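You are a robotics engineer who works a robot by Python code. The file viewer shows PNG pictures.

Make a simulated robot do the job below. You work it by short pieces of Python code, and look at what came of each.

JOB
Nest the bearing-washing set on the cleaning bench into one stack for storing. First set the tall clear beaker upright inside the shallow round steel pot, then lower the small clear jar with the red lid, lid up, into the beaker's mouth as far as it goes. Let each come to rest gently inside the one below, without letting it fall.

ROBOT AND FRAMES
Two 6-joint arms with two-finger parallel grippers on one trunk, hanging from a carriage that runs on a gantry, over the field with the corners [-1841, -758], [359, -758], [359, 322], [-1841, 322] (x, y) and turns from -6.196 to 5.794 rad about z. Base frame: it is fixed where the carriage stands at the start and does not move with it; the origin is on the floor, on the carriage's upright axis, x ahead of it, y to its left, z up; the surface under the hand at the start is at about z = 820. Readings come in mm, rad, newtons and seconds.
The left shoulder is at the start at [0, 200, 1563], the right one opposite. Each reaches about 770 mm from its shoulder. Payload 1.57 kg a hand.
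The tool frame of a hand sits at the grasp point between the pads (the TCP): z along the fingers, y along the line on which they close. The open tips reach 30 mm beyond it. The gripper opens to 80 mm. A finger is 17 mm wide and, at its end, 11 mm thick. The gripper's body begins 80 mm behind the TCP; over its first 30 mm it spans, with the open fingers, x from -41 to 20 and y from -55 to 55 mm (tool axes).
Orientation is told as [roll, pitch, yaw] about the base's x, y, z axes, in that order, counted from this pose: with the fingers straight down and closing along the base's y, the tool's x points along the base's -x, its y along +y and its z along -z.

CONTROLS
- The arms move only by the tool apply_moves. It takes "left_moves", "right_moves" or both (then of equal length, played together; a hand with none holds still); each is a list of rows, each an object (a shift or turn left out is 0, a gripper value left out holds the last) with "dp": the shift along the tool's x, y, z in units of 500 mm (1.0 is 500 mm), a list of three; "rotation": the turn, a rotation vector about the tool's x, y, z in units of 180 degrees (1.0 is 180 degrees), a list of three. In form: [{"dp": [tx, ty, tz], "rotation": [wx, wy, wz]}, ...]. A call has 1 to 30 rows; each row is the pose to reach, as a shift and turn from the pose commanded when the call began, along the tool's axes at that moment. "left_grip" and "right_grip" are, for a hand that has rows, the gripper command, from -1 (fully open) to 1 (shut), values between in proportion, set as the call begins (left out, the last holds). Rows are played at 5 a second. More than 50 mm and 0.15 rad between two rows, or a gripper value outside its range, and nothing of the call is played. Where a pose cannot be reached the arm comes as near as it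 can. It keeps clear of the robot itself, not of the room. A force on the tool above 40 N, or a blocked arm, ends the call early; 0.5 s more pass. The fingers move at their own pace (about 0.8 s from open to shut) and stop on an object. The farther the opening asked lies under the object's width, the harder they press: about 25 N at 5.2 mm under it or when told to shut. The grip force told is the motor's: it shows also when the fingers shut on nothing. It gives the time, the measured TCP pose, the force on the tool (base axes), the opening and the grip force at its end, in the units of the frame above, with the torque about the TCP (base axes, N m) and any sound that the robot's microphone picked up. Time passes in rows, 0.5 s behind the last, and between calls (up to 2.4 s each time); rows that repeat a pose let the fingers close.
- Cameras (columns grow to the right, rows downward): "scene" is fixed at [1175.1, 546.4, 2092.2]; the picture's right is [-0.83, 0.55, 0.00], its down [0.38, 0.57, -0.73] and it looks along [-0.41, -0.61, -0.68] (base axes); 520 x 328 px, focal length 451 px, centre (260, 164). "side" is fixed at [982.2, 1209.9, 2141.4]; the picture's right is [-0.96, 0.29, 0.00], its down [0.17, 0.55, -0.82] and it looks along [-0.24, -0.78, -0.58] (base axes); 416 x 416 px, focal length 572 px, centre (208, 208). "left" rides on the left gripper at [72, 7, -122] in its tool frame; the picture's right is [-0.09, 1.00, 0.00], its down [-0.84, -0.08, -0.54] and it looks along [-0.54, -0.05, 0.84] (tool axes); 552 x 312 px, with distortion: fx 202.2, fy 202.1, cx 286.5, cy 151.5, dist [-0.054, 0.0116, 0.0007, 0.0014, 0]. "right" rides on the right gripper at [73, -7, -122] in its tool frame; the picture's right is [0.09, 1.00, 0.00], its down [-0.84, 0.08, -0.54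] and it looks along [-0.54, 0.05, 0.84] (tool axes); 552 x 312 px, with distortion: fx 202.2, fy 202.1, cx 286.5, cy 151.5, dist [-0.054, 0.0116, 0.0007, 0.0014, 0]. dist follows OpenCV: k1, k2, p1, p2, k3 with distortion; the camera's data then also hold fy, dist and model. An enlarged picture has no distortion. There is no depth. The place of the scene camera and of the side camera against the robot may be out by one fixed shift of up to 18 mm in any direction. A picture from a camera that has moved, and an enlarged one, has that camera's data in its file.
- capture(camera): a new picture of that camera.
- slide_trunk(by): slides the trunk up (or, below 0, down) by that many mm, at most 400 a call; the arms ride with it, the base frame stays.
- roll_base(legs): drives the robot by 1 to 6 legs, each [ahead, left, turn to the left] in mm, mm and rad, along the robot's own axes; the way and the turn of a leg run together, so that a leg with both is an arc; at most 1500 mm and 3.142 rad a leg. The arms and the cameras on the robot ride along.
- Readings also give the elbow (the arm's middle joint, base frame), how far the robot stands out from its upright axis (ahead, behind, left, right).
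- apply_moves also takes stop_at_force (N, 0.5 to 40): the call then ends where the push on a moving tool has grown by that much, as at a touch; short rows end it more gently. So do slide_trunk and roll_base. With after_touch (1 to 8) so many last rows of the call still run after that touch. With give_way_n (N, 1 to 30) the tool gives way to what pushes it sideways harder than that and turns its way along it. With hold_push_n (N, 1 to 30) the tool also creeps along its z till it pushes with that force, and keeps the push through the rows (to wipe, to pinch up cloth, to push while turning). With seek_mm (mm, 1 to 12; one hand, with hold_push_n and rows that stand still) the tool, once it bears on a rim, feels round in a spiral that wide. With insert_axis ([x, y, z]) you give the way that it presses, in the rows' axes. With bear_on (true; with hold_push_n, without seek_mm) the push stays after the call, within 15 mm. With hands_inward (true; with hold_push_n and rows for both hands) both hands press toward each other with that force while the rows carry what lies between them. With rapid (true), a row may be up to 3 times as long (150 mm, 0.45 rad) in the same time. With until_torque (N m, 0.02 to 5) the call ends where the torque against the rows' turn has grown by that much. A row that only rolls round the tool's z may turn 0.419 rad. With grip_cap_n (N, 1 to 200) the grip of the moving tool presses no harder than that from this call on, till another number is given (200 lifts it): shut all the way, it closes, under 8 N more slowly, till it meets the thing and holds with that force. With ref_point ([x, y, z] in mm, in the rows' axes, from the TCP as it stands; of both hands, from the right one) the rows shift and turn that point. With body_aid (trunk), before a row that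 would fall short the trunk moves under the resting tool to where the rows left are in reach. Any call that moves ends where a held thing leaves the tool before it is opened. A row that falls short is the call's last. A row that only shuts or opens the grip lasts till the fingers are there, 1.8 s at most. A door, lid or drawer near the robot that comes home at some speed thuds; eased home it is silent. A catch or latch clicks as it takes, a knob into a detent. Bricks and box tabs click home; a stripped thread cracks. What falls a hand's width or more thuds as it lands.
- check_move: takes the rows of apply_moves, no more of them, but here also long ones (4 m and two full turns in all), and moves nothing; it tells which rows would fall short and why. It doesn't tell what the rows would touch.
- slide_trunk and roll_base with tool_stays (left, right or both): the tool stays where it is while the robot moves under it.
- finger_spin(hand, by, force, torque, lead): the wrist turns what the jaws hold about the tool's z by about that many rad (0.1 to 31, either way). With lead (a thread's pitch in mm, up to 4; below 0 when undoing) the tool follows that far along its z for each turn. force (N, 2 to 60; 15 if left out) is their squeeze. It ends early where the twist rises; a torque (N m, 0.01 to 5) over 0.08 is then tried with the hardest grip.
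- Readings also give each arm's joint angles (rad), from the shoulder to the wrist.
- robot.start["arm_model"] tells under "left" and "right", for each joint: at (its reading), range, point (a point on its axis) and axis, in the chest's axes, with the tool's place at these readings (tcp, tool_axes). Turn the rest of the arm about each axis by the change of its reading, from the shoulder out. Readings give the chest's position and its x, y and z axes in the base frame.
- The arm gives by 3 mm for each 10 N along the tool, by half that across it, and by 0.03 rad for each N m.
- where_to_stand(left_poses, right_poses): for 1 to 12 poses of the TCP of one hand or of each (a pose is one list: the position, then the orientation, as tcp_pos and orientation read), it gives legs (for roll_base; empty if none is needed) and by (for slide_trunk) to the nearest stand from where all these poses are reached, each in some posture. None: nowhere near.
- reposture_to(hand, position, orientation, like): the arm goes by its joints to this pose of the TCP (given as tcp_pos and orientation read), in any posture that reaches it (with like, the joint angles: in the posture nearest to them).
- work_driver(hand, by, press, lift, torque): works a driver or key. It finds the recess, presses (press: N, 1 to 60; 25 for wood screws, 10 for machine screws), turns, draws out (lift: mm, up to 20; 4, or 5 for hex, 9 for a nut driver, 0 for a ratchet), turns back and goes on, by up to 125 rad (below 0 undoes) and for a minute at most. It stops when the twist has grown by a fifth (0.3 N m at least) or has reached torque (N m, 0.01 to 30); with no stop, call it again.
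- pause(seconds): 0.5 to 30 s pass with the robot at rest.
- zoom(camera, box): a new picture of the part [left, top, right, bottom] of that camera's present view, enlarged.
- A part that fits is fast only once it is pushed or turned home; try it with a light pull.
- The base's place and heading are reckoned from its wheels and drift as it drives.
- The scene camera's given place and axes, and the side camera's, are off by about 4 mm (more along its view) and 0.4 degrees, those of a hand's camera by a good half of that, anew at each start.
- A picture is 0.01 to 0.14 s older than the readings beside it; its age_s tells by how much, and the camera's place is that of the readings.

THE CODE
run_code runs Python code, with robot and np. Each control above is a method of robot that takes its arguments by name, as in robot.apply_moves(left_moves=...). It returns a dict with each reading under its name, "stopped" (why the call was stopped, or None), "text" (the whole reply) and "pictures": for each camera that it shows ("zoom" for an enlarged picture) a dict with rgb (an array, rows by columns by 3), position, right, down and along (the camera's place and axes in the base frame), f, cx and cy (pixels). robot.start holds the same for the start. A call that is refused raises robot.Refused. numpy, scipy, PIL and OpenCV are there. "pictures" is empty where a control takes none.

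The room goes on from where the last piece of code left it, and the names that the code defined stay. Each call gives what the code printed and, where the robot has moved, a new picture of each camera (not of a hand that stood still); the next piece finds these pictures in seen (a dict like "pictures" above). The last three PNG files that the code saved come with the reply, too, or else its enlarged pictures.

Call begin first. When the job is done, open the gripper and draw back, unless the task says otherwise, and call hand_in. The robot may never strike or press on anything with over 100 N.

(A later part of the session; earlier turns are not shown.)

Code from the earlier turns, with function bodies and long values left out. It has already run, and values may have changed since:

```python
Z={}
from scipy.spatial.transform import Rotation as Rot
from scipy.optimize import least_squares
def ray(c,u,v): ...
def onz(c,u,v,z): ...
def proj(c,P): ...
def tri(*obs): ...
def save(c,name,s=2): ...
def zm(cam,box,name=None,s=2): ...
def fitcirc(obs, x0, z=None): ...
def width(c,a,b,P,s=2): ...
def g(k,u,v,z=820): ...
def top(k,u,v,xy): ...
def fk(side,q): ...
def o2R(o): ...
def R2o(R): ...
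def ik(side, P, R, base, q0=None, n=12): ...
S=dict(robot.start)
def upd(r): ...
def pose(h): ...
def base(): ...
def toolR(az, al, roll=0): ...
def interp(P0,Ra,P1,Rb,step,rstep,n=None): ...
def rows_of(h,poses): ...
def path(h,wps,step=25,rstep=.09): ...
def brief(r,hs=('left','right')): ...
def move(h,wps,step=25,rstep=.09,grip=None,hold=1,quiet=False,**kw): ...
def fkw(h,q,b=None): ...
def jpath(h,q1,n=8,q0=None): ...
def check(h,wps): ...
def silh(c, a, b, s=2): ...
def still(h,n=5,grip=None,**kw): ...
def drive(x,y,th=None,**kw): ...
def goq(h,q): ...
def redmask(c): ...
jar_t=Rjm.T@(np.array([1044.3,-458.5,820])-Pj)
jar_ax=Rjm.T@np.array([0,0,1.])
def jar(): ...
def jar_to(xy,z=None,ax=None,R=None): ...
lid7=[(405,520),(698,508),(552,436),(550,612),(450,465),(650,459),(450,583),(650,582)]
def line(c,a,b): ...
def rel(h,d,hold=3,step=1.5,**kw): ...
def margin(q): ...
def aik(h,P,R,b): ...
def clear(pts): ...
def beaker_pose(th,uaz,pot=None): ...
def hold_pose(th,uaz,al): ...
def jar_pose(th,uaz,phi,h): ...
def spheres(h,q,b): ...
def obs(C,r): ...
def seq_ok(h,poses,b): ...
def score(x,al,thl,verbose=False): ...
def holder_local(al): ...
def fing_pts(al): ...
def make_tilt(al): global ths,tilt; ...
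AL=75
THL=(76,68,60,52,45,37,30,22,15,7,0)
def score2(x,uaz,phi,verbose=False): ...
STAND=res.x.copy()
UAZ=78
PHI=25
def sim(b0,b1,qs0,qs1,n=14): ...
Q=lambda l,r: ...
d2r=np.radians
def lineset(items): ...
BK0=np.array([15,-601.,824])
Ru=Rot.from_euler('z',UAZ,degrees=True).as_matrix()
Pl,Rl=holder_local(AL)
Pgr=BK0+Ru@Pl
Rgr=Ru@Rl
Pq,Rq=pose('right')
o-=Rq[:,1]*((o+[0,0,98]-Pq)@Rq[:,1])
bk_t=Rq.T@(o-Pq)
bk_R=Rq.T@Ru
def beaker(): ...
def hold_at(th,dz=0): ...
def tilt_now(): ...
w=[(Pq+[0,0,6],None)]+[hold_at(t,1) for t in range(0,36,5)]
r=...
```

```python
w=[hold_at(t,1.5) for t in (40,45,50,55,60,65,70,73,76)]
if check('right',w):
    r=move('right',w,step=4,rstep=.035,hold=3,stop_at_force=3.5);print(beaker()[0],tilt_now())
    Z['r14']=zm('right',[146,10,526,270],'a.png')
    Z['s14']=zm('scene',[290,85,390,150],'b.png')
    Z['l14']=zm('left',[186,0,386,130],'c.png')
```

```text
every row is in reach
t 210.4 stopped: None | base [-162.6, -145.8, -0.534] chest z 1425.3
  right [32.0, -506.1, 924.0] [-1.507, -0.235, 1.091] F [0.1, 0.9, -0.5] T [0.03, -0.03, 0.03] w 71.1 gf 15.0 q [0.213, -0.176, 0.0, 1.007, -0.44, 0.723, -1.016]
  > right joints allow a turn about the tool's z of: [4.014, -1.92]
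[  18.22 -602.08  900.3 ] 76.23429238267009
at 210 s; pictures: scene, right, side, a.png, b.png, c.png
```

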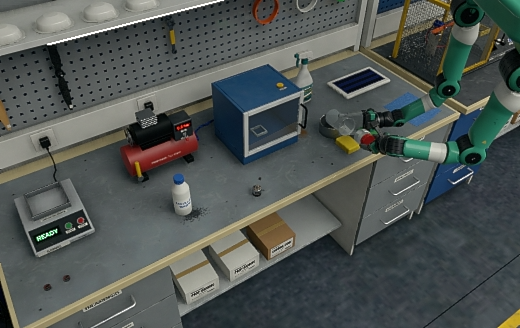

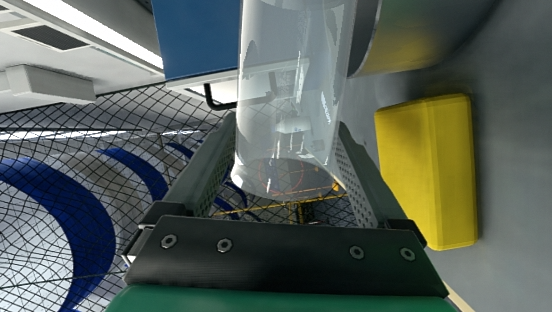

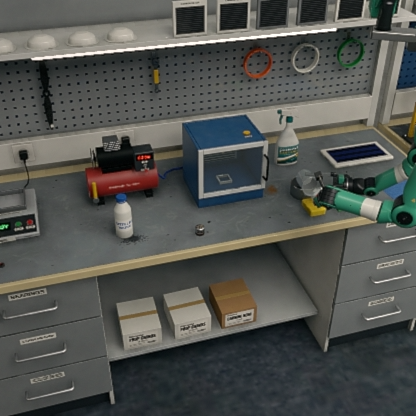

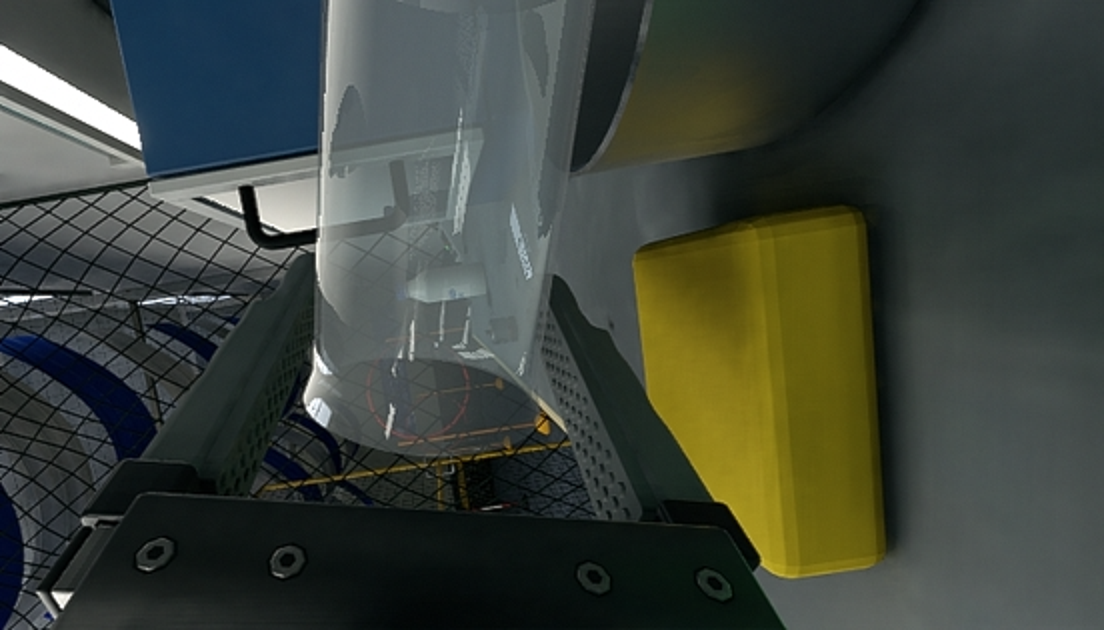

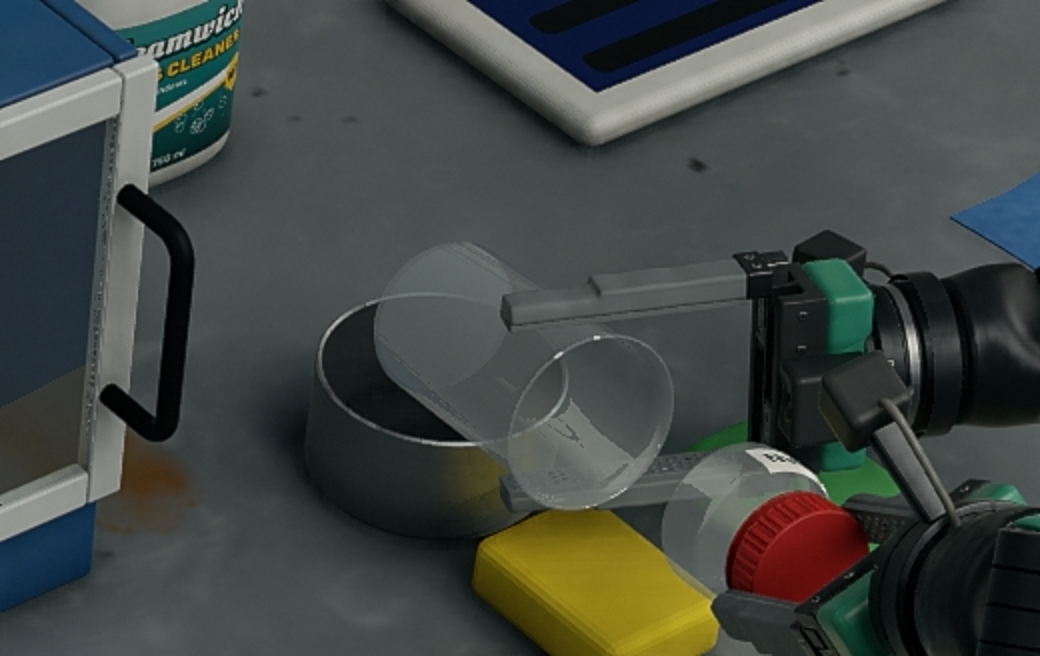

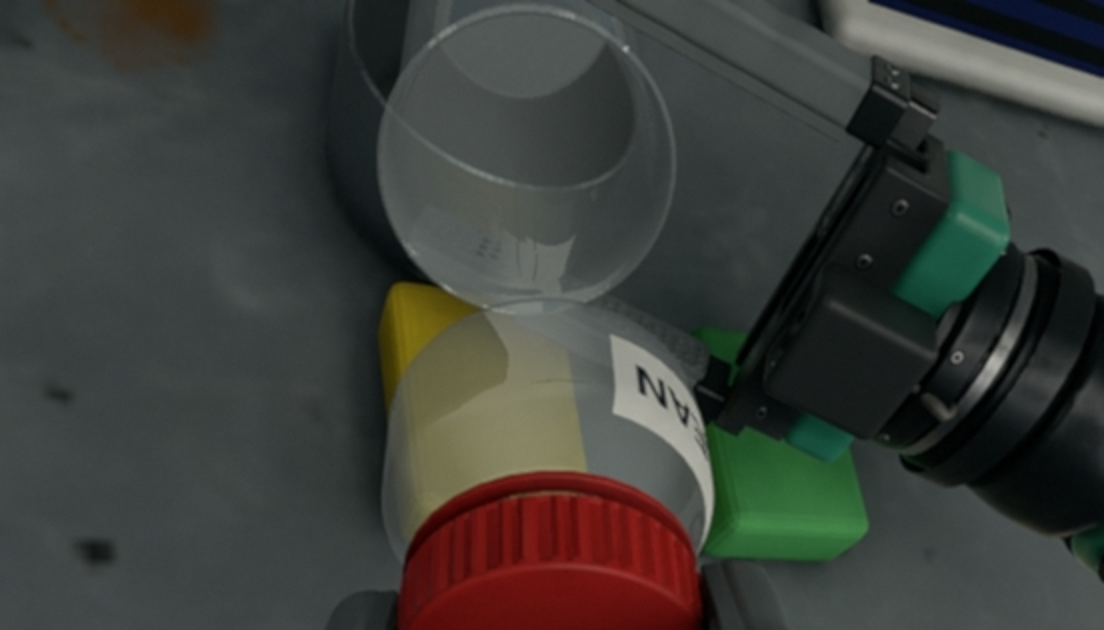

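```python
def fit3(c,pts,n,r,x0,s=2):
    def res(p):
        out=[]
        for u,v in pts:
            o,d=ray(c,(u+.5)/s-.5,(v+.5)/s-.5);q=o+d*((p-o)@n)/(d@n);out.append(np.linalg.norm(q-p)-r)
        return out
    s_=least_squares(res,x0);return s_.x,np.round(s_.fun,1)
bo,bR=beaker();M=bo+124*bR[:,2];print('model mouth',M,bR[:,2])
m,e=fit3(Z['l14'],[(377,162),(677,165),(525,3),(530,317),(421,48),(632,47),(420,270),(632,275)],bR[:,2],39.1,M);print(m,e,bR.T@(m-M))
jp,ja=jar();lt=jp+58.4*ja
l,e=fit3(Z['l10'],lid7,jar_ax@np.eye(3) if False else ja,26.3,lt) if False else (None,None)
Z['l14b']=zm('left',[196,20,376,160]);l,e=fit3(Z['l14b'],lid7,ja,26.3,lt);print('lid',l,lt,e,bR.T@(l-lt))
print('jar in beaker frame',bR.T@(jp-bo),bR.T@ja)
def jar_at(h,off=(0,0)):
    bo,bR=beaker();R=bR@toolR(PHI,0)@Rot.align_vectors([[0,0,-1],[0,1,0]],[jar_ax,[0,1,0]],weights=[10,1])[0].as_matrix()
    return (bo+bR@[off[0],off[1],h]-R@jar_t,R)
w=[jar_at(180),jar_at(144)];print(w[1][1]@jar_ax,np.degrees(Rot.from_matrix(pose('left')[1].T@w[0][1]).magnitude()))
check('left',w+[jar_at(84)])
```

```text
model mouth [  43.5  -484.33  929.8 ] [0.2  0.95 0.24]
[  45.37 -482.11  930.28] [-0.1 -0.2 -0.  -0.1 -0.1  0.2  0.2  0.1] [ 0.14 -1.36  2.6 ]
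lid [  74.3  -332.66  966.3 ] [  73.46 -333.21  968.57] [ 0.6  0.5  0.1  0.9 -0.1 -0.4 -1.  -0.6] [ 2.38 -0.7   0.16]
jar in beaker frame [ -0.75   2.07 224.44] [-0.    0.01  1.  ]
[0.2  0.95 0.24] 0.7234784277400799
every row is in reach
at 210 s; pictures: scene, side, 213_zoom.png
```

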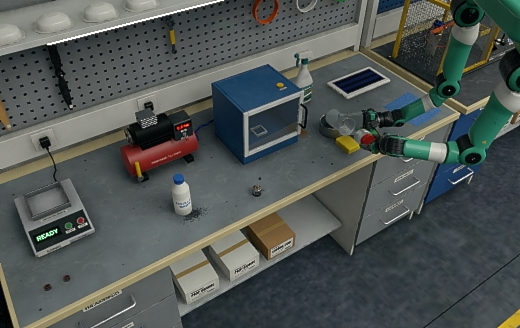

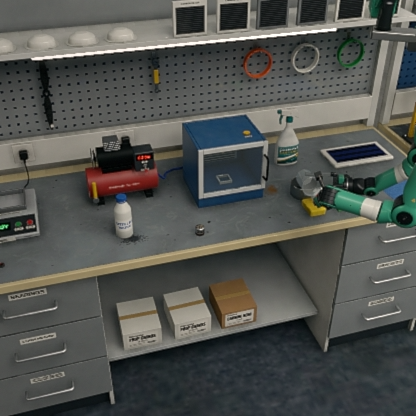

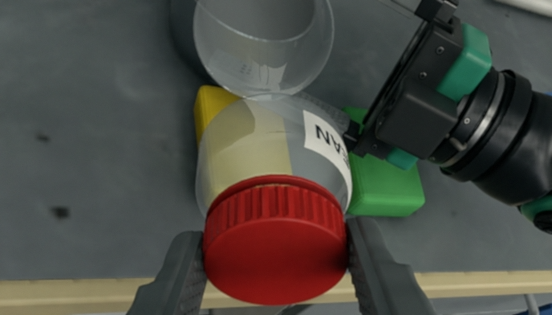

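```python
r=move('left',[jar_at(180,(-1,-1)),jar_at(140,(-1,-1))],step=6,hold=3,stop_at_force=3)
bo,bR=beaker();jp,ja=jar();print('jar in beaker frame',bR.T@(jp-bo),bR.T@ja)
Z['l15']=zm('left',[196,20,376,160],'a.png')
Z['r15']=zm('right',[196,110,376,230],'b.png')
Z['s15']=zm('scene',[310,100,396,154],'c.png')
```

```text
t 214.6 stopped: None | base [-162.6, -145.8, -0.534] chest z 1425.3
  left [68.2, -403.3, 963.2] [0.611, 0.777, 1.928] F [0.6, 0.0, -0.8] T [0.01, -0.04, -0.01] w 51.4 gf 18.5 q [-0.375, 0.222, 0.0, 1.306, -2.239, 1.157, -0.78]
  > left joints allow a turn about the tool's z of: [2.094, -3.665]
jar in beaker frame [ -1.11  -2.13 139.72] [ 0. -0.  1.]
at 215 s; pictures: scene, left, side, a.png, b.png, c.png
```

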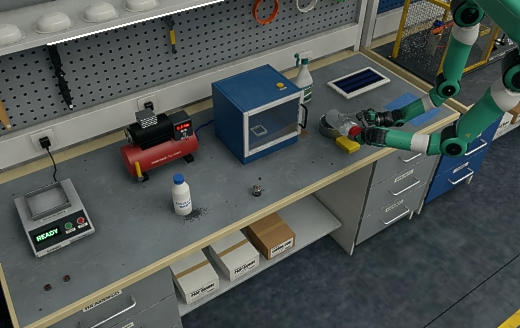

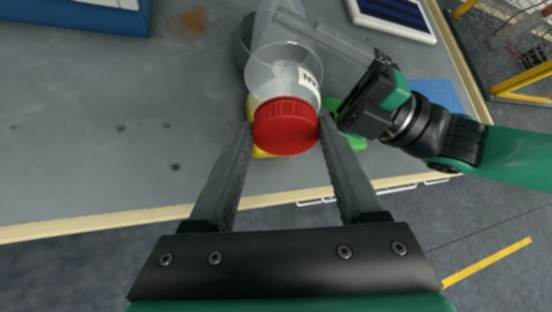

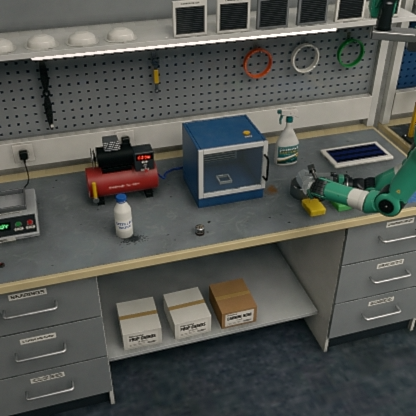

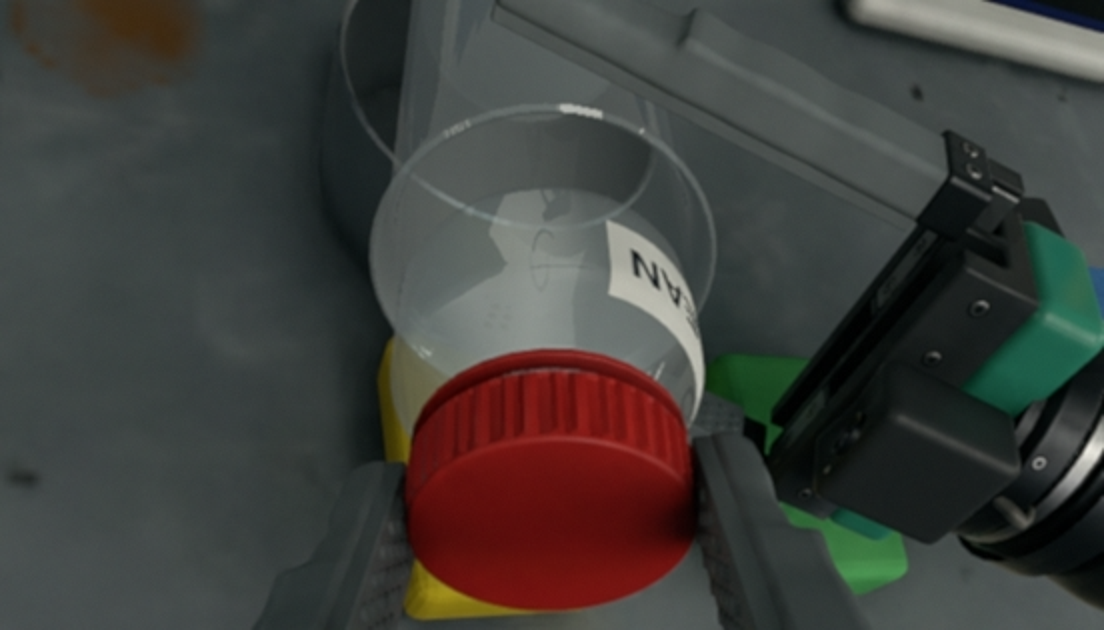

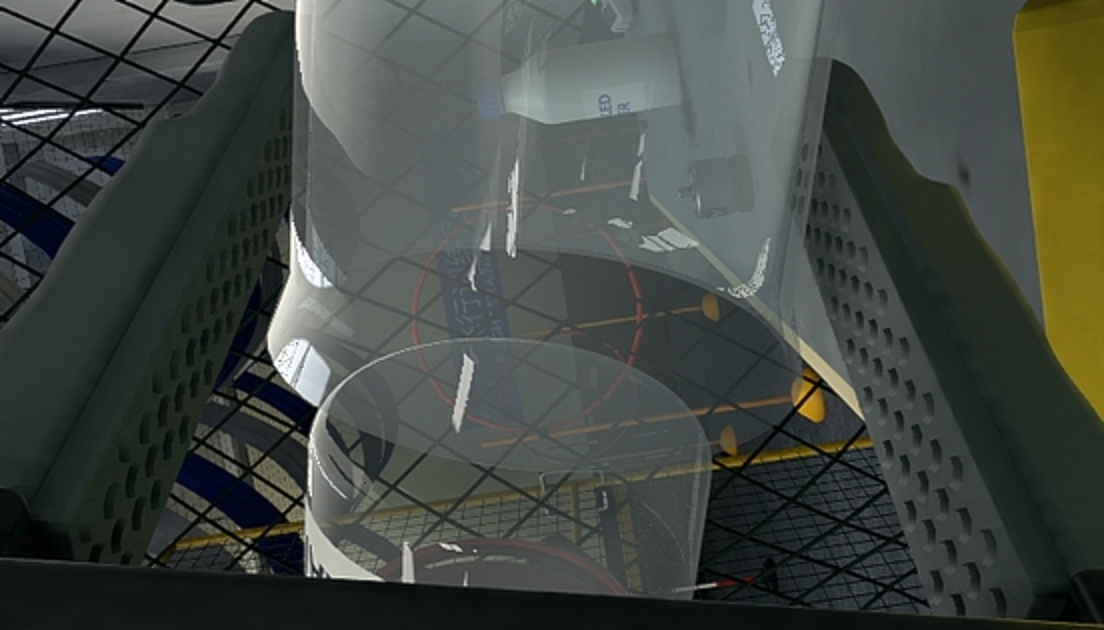

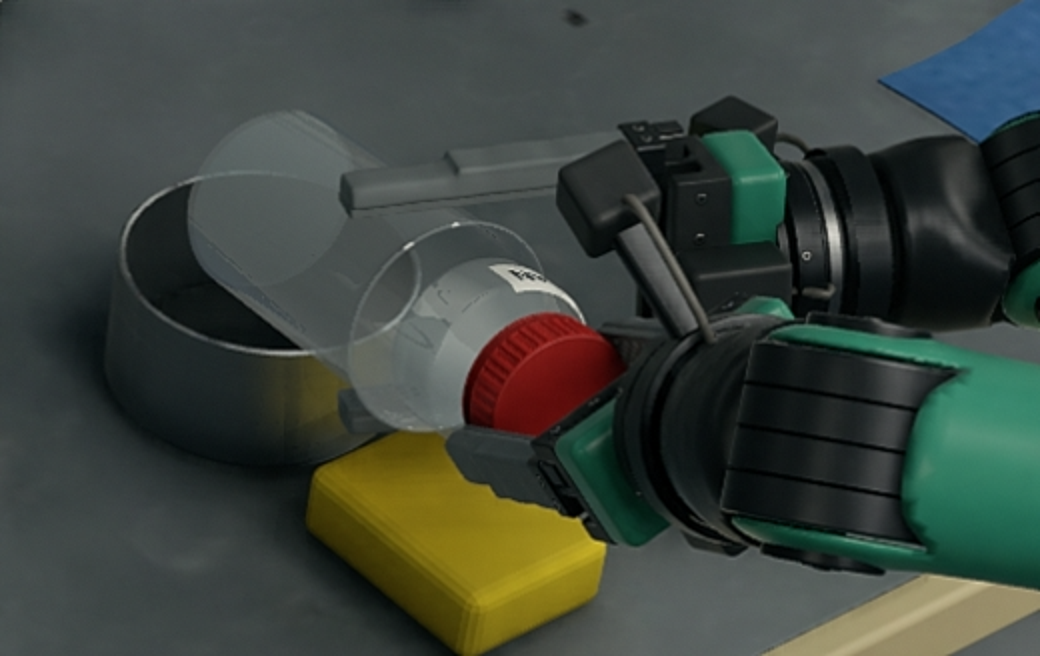

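```python
def axis_from(c,a,b,bo,bR,s=2):
    o=bR.T@(np.array(c['position'])-bo)
    A=[]
    for u,v in(a,b):
        d=bR.T@ray(c,(u+.5)/s-.5,(v+.5)/s-.5)[1];A.append(np.arctan2(d[1],d[0]))
    A=np.unwrap(A);az=A.mean();h=abs(A[0]-A[1])/2;n=np.array([-np.sin(az),np.cos(az)])
    return n,round(n@o[:2],2),round(2*np.linalg.norm(o[:2])*np.sin(h),1)
print('R jar',axis_from(Z['r15'],(307,470),(710,485),bo,bR),axis_from(Z['r15'],(304,560),(697,590),bo,bR))
print('R beaker',axis_from(Z['r15'],(291,200),(810,210),bo,bR),axis_from(Z['r15'],(296,30),(833,30),bo,bR),axis_from(Z['r15'],(268,350),(803,395),bo,bR))
print('L jar',axis_from(Z['l15'],(391,375),(706,370),bo,bR),'L rim',axis_from(Z['l15'],(370,258),(717,243),bo,bR))
m,e=fit3(Z['l15'],[(370,258),(717,243),(548,102),(420,148),(668,147),(392,328),(703,306)],bR[:,2],39.0,M);print(e,bR.T@(m-bo))
l,e=fit3(Z['l15'],lid7,ja,26.3,jp+58.4*ja);print('lid',bR.T@(l-bo))
```

```text
R jar (array([1.  , 0.03]), np.float64(-2.22), np.float64(60.9)) (array([1.  , 0.03]), np.float64(-2.14), np.float64(61.6))
R beaker (array([1.  , 0.05]), np.float64(0.37), np.float64(71.2)) (array([1.  , 0.04]), np.float64(0.15), np.float64(69.8)) (array([1.  , 0.05]), np.float64(0.51), np.float64(77.3))
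L jar (array([-0.37,  0.93]), np.float64(-0.47), np.float64(63.4)) L rim (array([-0.37,  0.93]), np.float64(-0.25), np.float64(77.0))
[-0.2  0.1  0.1 -0.  -0.1  0.2 -0.1] [  0.42  -0.23 126.46]
lid [  1.12  -0.53 199.06]
at 215 s; pictures: none, as the robot has not moved
```

```python
def jb():
    bo,bR=beaker();jp,ja=jar();print('jar in beaker frame',bR.T@(jp-bo),bR.T@ja,'FL',S['left_ft_force'],'FR',S['right_ft_force'])
rel('left',bR@[2.7,1.2,0]);jb()
r=rel('left',bR@[0,0,-33],step=2,stop_at_force=2.5);jb()
Z['l16']=zm('left',[196,20,376,160],'a.png')
Z['r16']=zm('right',[196,110,376,230],'b.png')
```

```text
jar in beaker frame [  2.85  -0.26 140.34] [ 0. -0.  1.] FL [0.3, 0.2, -0.2] FR [0.1, -1.0, -0.6]
jar in beaker frame [  2.73  -0.64 106.65] [ 0. -0.  1.] FL [0.1, -0.4, -0.7] FR [0.1, 0.3, -2.1]
at 220 s; pictures: scene, left, side, a.png, b.png
```

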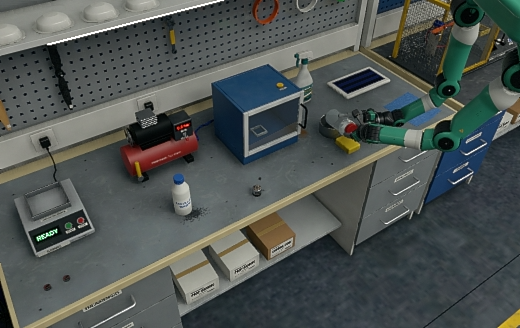

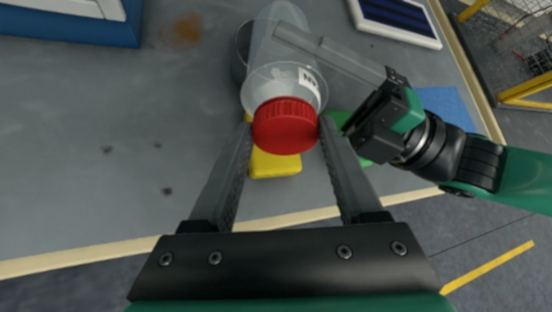

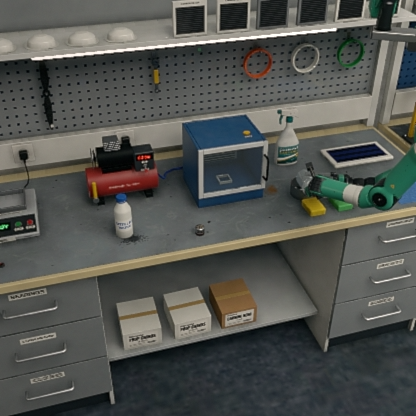

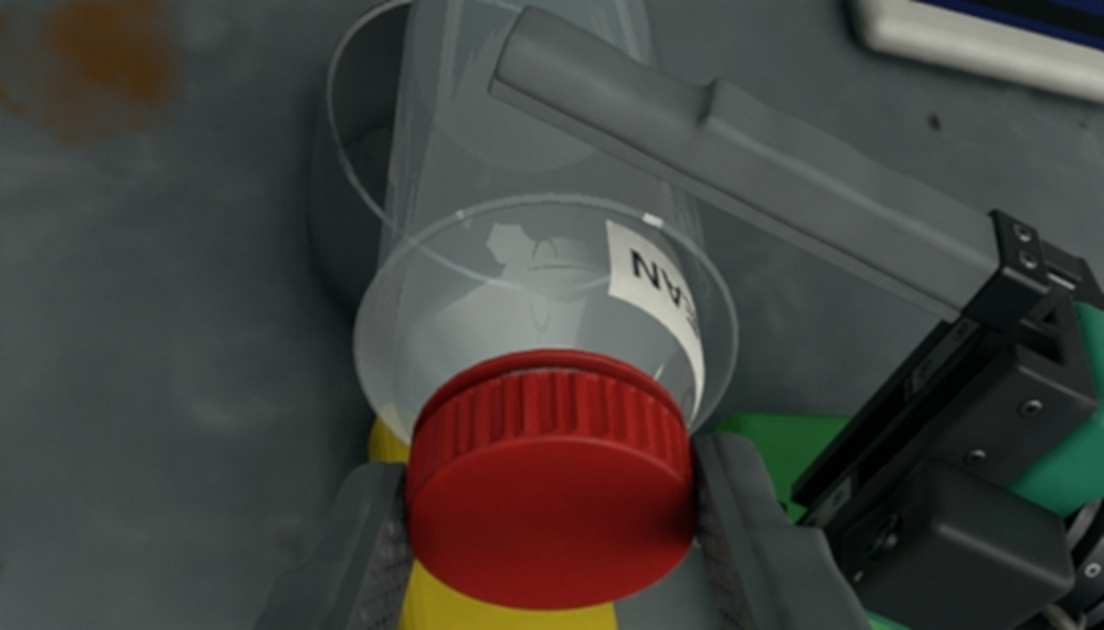

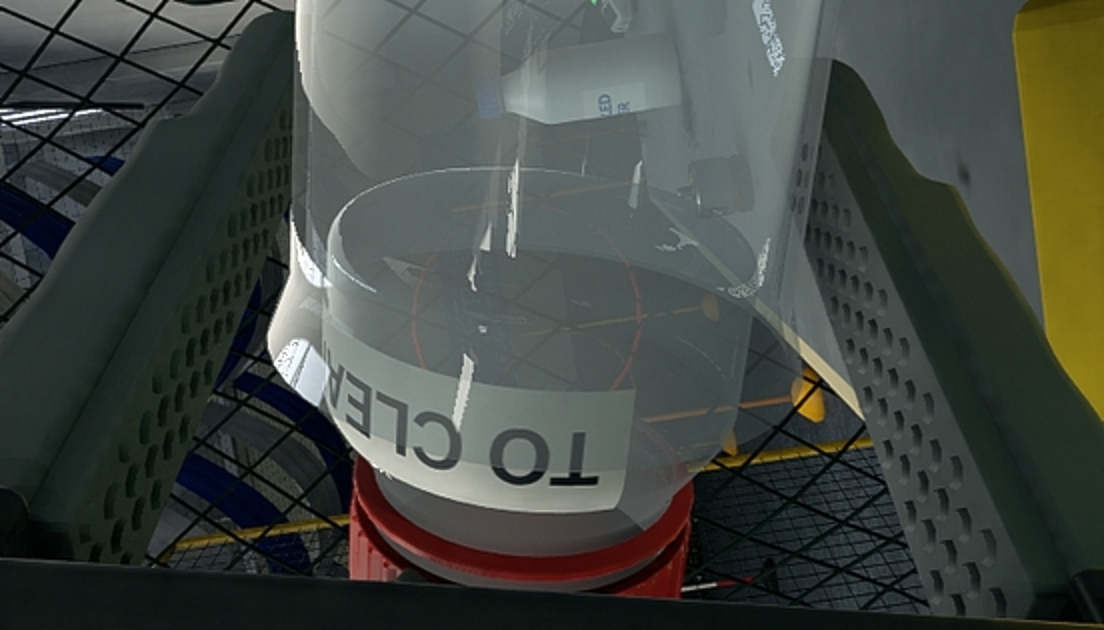

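```python
r=rel('left',bR@[0,0,-24.5],step=1.5,stop_at_force=2.5);jb()
r=upd(robot.pause(seconds=1));brief(r)
Z['l16']=zm('left',[196,20,376,160],'a.png')
Z['r16']=zm('right',[196,90,376,230],'b.png')
```

```text
jar in beaker frame [ 1.57 -1.45 83.42] [ 0. -0.  1.] FL [0.6, -0.4, -0.6] FR [0.0, 0.7, -0.7]
t 225.1 stopped: None | base [-162.6, -145.8, -0.534] chest z 1425.3
  left [56.2, -456.0, 947.2] [0.611, 0.777, 1.928] F [1.0, -0.1, -0.6] T [0.02, 0.0, 0.01] w 51.4 gf 19.0 q [-0.489, 0.391, 0.0, 0.977, -2.192, 0.97, -0.848]
  right [32.0, -506.2, 924.0] [-1.507, -0.235, 1.091] F [0.6, 0.1, -0.7] T [0.02, 0.01, 0.01] w 71.1 gf 15.1 q [0.213, -0.176, 0.0, 1.007, -0.44, 0.723, -1.014]
at 225 s; pictures: scene, left, side, a.png, b.png
```

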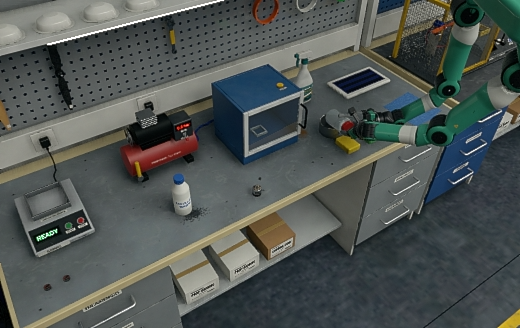

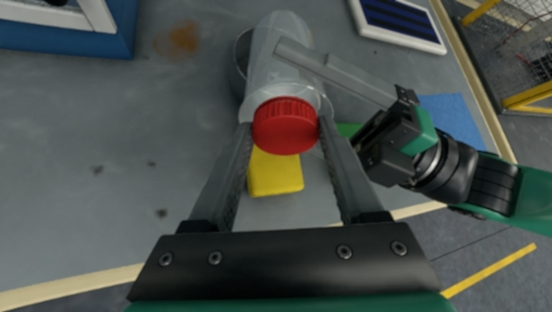

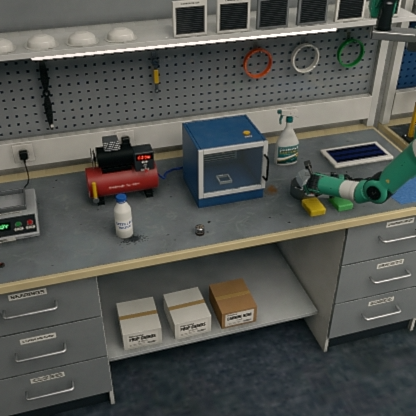

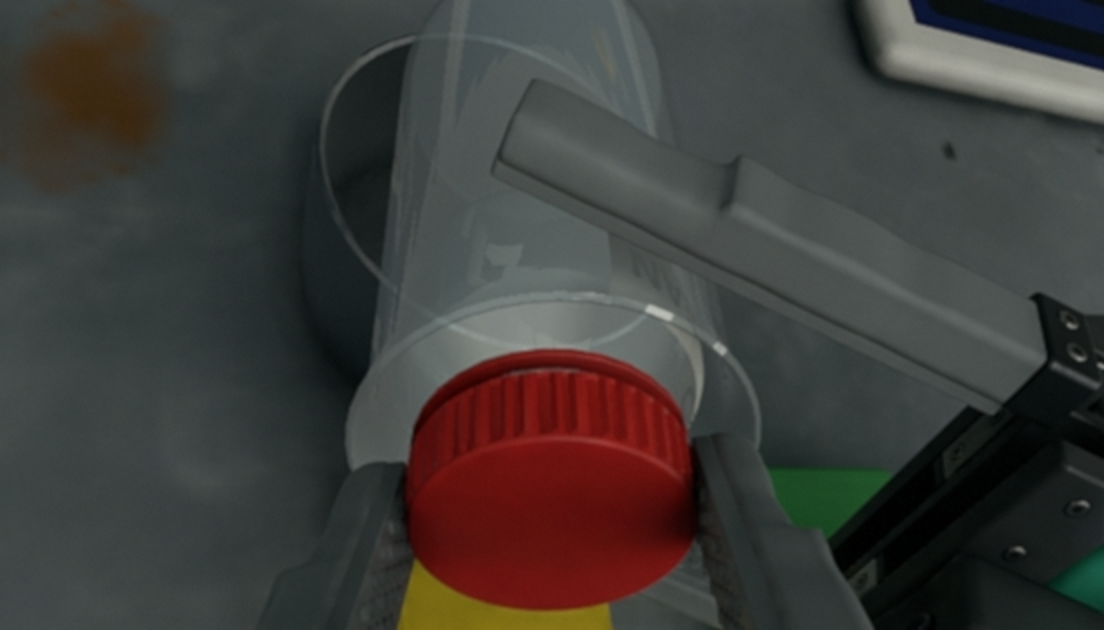

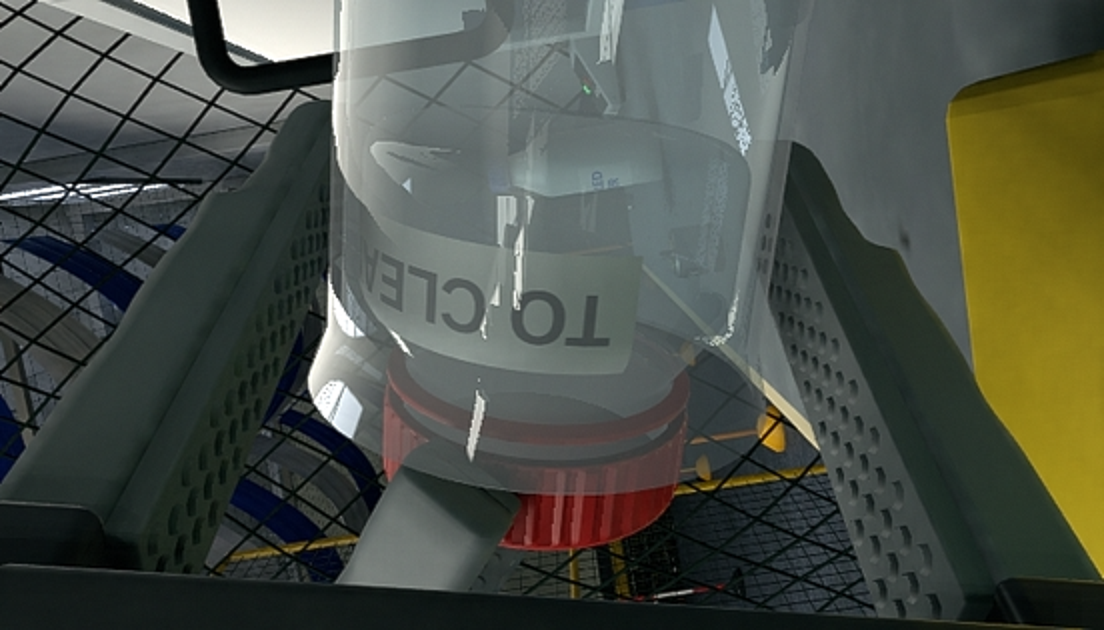

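```python
rel('left',bR@[1.0,.3,0],step=1);jb()
r=still('left',7,grip=-.55)
r=upd(robot.pause(seconds=1));brief(r)
Z['l17']=zm('left',[196,20,376,160],'a.png')
Z['r17']=zm('right',[146,0,426,230],'b.png')
```

```text
jar in beaker frame [ 3.45 -1.05 80.98] [ 0. -0.  1.] FL [0.8, -0.8, -1.3] FR [-0.5, -0.1, -0.4]
t 228.0 stopped: None | base [-162.6, -145.8, -0.534] chest z 1425.3
  left [55.4, -457.8, 944.7] [0.611, 0.777, 1.928] F [0.0, -0.1, -0.3] T [-0.01, -0.01, -0.01] w 61.5 gf 0.0 q [-0.489, 0.393, 0.0, 0.969, -2.189, 0.967, -0.855]
  > left joints allow a turn about the tool's z of: [2.094, -3.84]
t 229.0 stopped: None | base [-162.6, -145.8, -0.534] chest z 1425.3
  left [55.4, -457.8, 944.7] [0.611, 0.777, 1.928] F [0.0, -1.0, -0.4] T [0.0, -0.01, 0.03] w 61.5 gf 0.0 q [-0.489, 0.393, 0.0, 0.969, -2.189, 0.967, -0.855]
  right [32.0, -506.2, 924.0] [-1.505, -0.235, 1.091] F [-0.3, 0.2, -1.2] T [0.01, 0.02, -0.05] w 71.1 gf 14.8 q [0.213, -0.176, 0.0, 1.007, -0.44, 0.724, -1.016]
at 229 s; pictures: scene, left, side, a.png, b.png
```

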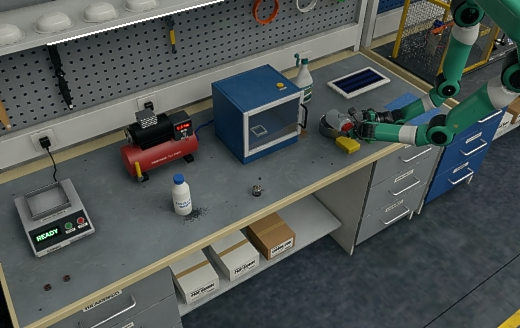

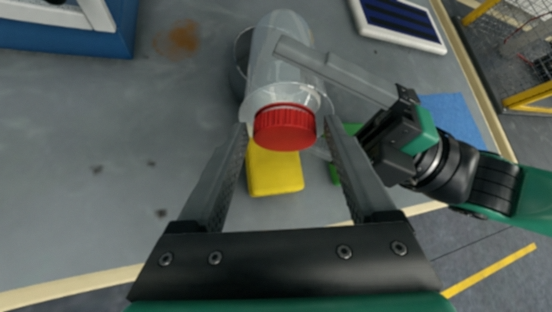

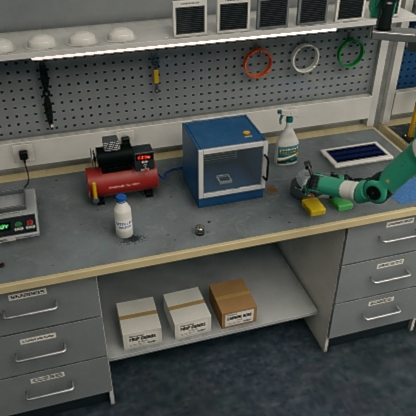

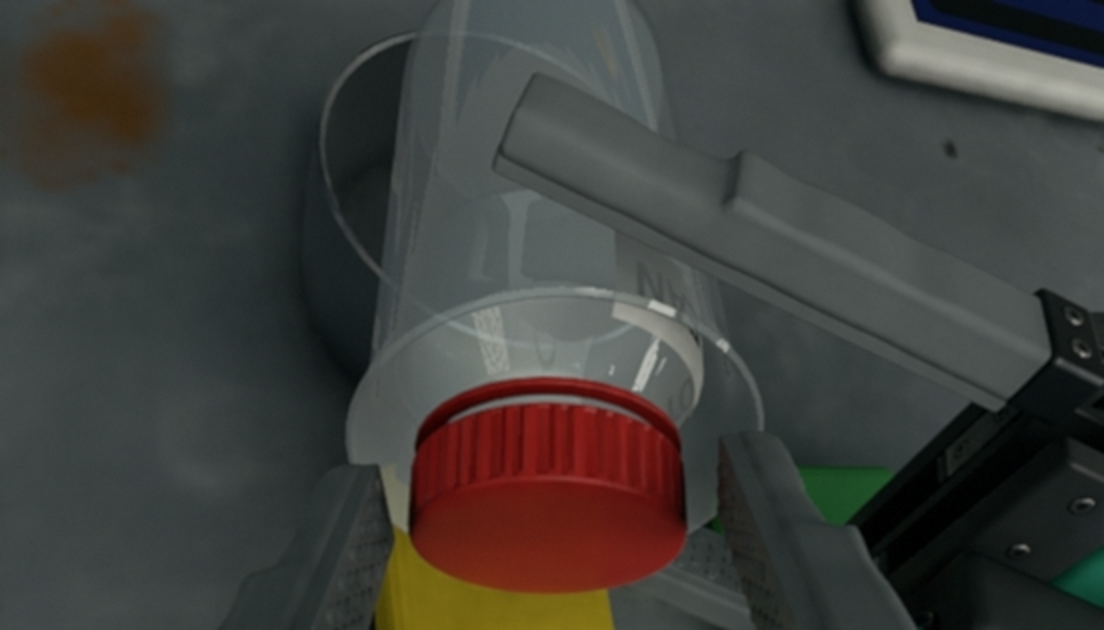

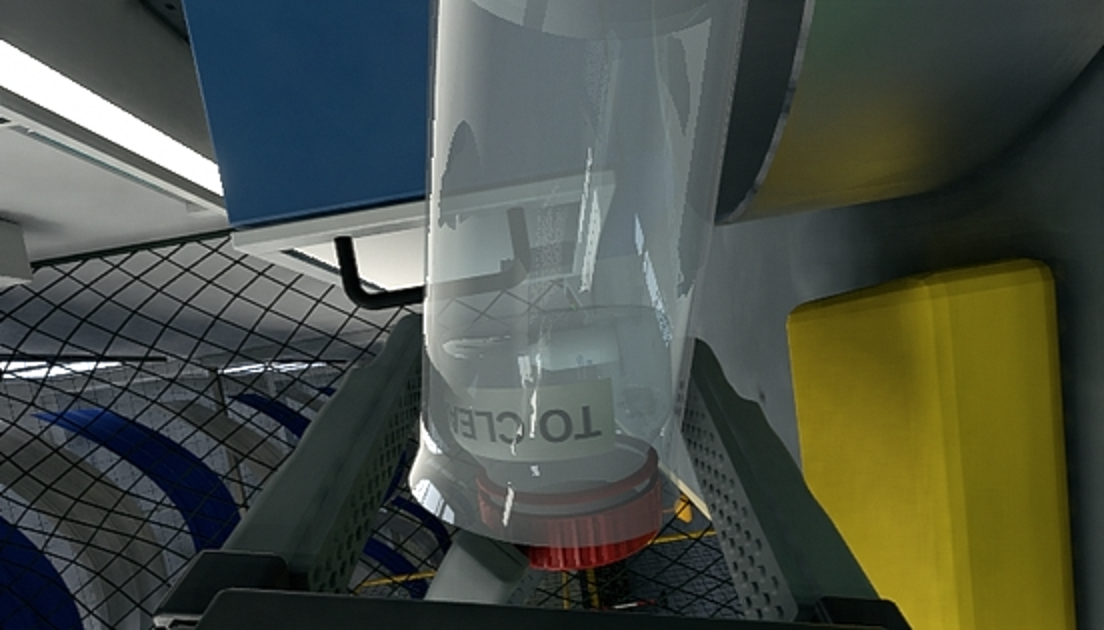

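```python
r=rel('left',bR@[0,0,32],step=3,stop_at_force=3)
def push_pose(h,phi,lean=10,off=4):
    bo,bR=beaker();R=bR@toolR(phi,lean);d=np.array([np.cos(d2r(phi)),np.sin(d2r(phi)),0])
    return (bo+bR@(np.array([0,0,h])+off*d)-30*R[:,2],R)
def boxpts(P,R,x,y,z,n=6):
    g=np.stack(np.meshgrid(np.linspace(*x,n),np.linspace(*y,n),np.linspace(*z,n)),-1).reshape(-1,3);return P+g@R.T
Pr,Rr=pose('right');RB=np.vstack([boxpts(Pr,Rr,(-41,20),(-55,55),(-110,-80),9),boxpts(Pr,Rr,(-45,45),(-45,45),(-225,-110),7)])
for phi in (25,45,60,75,90):
    m,qs=seq_ok('left',[push_pose(h,phi) for h in (165,130,95,58)],base())
    P,R=push_pose(58,phi);LB=np.vstack([boxpts(P,R,(-41,20),(-55,55),(-110,-80),9),boxpts(P,R,(-45,45),(-45,45),(-225,-110),7)])
    print(phi,round(m,2),'gap',np.linalg.norm(RB[:,None]-LB[None],axis=2).min().round(1),'lowest',LB[:,2].min().round(),None if qs is None else (qs[0],qs[-1]),{k:round(v) for k,v in obs(*spheres('left',qs[-1],base())).items() if v<100} if qs else '')
Z['l17']=zm('left',[196,20,376,160],'a.png')
```

```text
25 -9 gap 18.7 lowest 897.0 None 
45 -9 gap 22.6 lowest 886.0 None 
60 -9 gap 28.4 lowest 883.0 None 
75 -9 gap 37.7 lowest 884.0 None 
90 -9 gap 50.0 lowest 886.0 None
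at 232 s; pictures: scene, left, side, a.png
```

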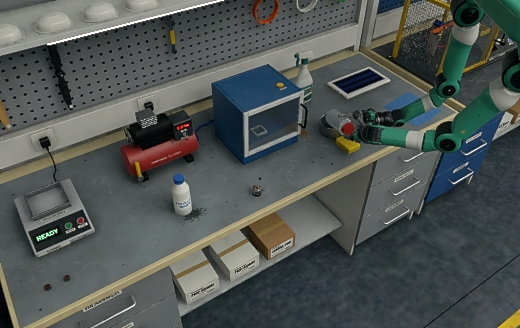

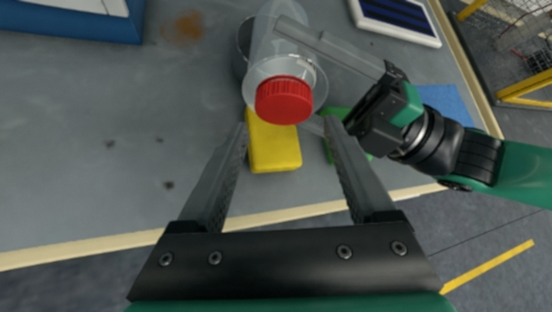

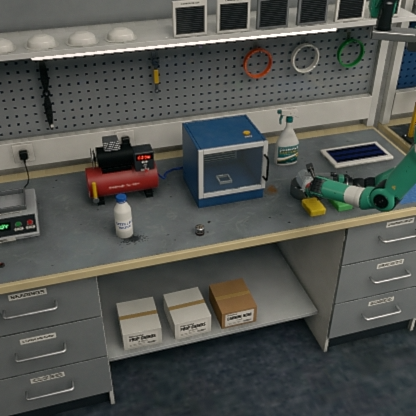

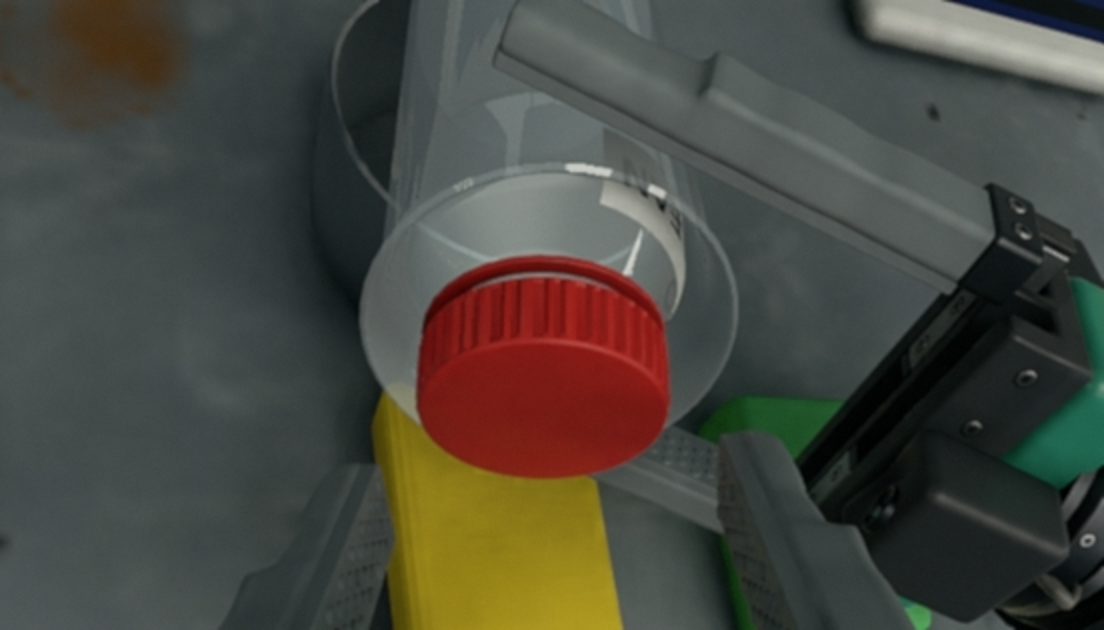

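```python
b=base()
for cz in (1400,1380,1360,1340):
  bb_=b[:3]+[cz]
  mr,_=seq_ok('right',[hold_at(t) for t in THL],bb_)
  for phi,lean in ((45,12),(60,12),(75,12)):
    m,qs=seq_ok('left',[push_pose(h,phi,lean) for h in (165,130,95,58)],bb_)
    P,R=push_pose(58,phi,lean);LB=np.vstack([boxpts(P,R,(-41,20),(-55,55),(-110,-80),9),boxpts(P,R,(-45,45),(-45,45),(-225,-110),7)])
    print(cz,'right',round(mr,2),phi,round(m,2),'gap',np.linalg.norm(RB[:,None]-LB[None],axis=2).min().round(1),None if qs is None else qs[-1],{k:round(v) for k,v in obs(*spheres('left',qs[-1],bb_)).items() if v<80} if qs else '')
```

```text
1400 right 0.83 45 -9 gap 24.5 None 
1400 right 0.83 60 -9 gap 31.4 None 
1400 right 0.83 75 -9 gap 41.7 None 
1380 right 0.84 45 -0.03 gap 24.5 [-0.58  0.65  0.    0.37 -1.56  0.75 -1.14] {'bench': 52, 'sp1': 31, 'pot': -12}
1380 right 0.84 60 -9 gap 31.4 None 
1380 right 0.84 75 -9 gap 41.7 None 
1360 right 0.8 45 0.32 gap 24.5 [-0.58  0.52  0.    0.72 -1.79  0.78 -0.82] {'bench': 52, 'sp1': 31, 'pot': -12}
1360 right 0.8 60 0.14 gap 31.4 [-0.56  0.59  0.    0.54 -1.64  0.82 -0.75] {'bench': 46, 'sp1': 24, 'pot': -12}
1360 right 0.8 75 -9 gap 41.7 None 
1340 right 0.77 45 0.5 gap 24.5 [-0.58  0.48  0.    0.9  -1.92  0.81 -0.64] {'bench': 52, 'sp1': 31, 'pot': -12}
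1340 right 0.77 60 0.39 gap 31.4 [-0.56  0.51  0.    0.79 -1.79  0.84 -0.53] {'bench': 46, 'sp1': 24, 'pot': -12}
1340 right 0.77 75 0.25 gap 41.7 [-0.54  0.56  0.    0.65 -1.65  0.87 -0.44] {'bench': 43, 'sp1': 20, 'pot': -8}
at 232 s; pictures: none, as the robot has not moved
```

```python
rel('left',bR@[0,0,15],step=4)
rel('right',[0,0,4],step=1)
r=upd(robot.slide_trunk(by=-80,tool_stays='both'));brief(r);print(beaker()[0],tilt_now())
Z['l18']=zm('left',[196,0,376,140],'a.png')
Z['s18']=zm('scene',[310,100,396,154],'c.png')
```

```text
t 236.8 stopped: None | base [-162.6, -145.8, -0.534] chest z 1346.8
  left [65.0, -411.6, 957.3] [0.611, 0.777, 1.928] F [-0.7, 0.3, -0.1] T [0.02, -0.02, 0.03] w 61.5 gf 0.0 q [-0.396, 0.229, 0.0, 1.606, -2.325, 1.342, -0.52]
  right [31.0, -506.8, 928.2] [-1.51, -0.234, 1.093] F [0.7, -0.5, -2.0] T [0.03, -0.02, 0.0] w 71.1 gf 14.9 q [0.211, -0.374, 0.0, 1.6, -0.808, 0.398, -0.585]
[  17.4  -602.85  904.68] 76.3338558117312
at 237 s; pictures: scene, right, left, side, a.png, c.png
```

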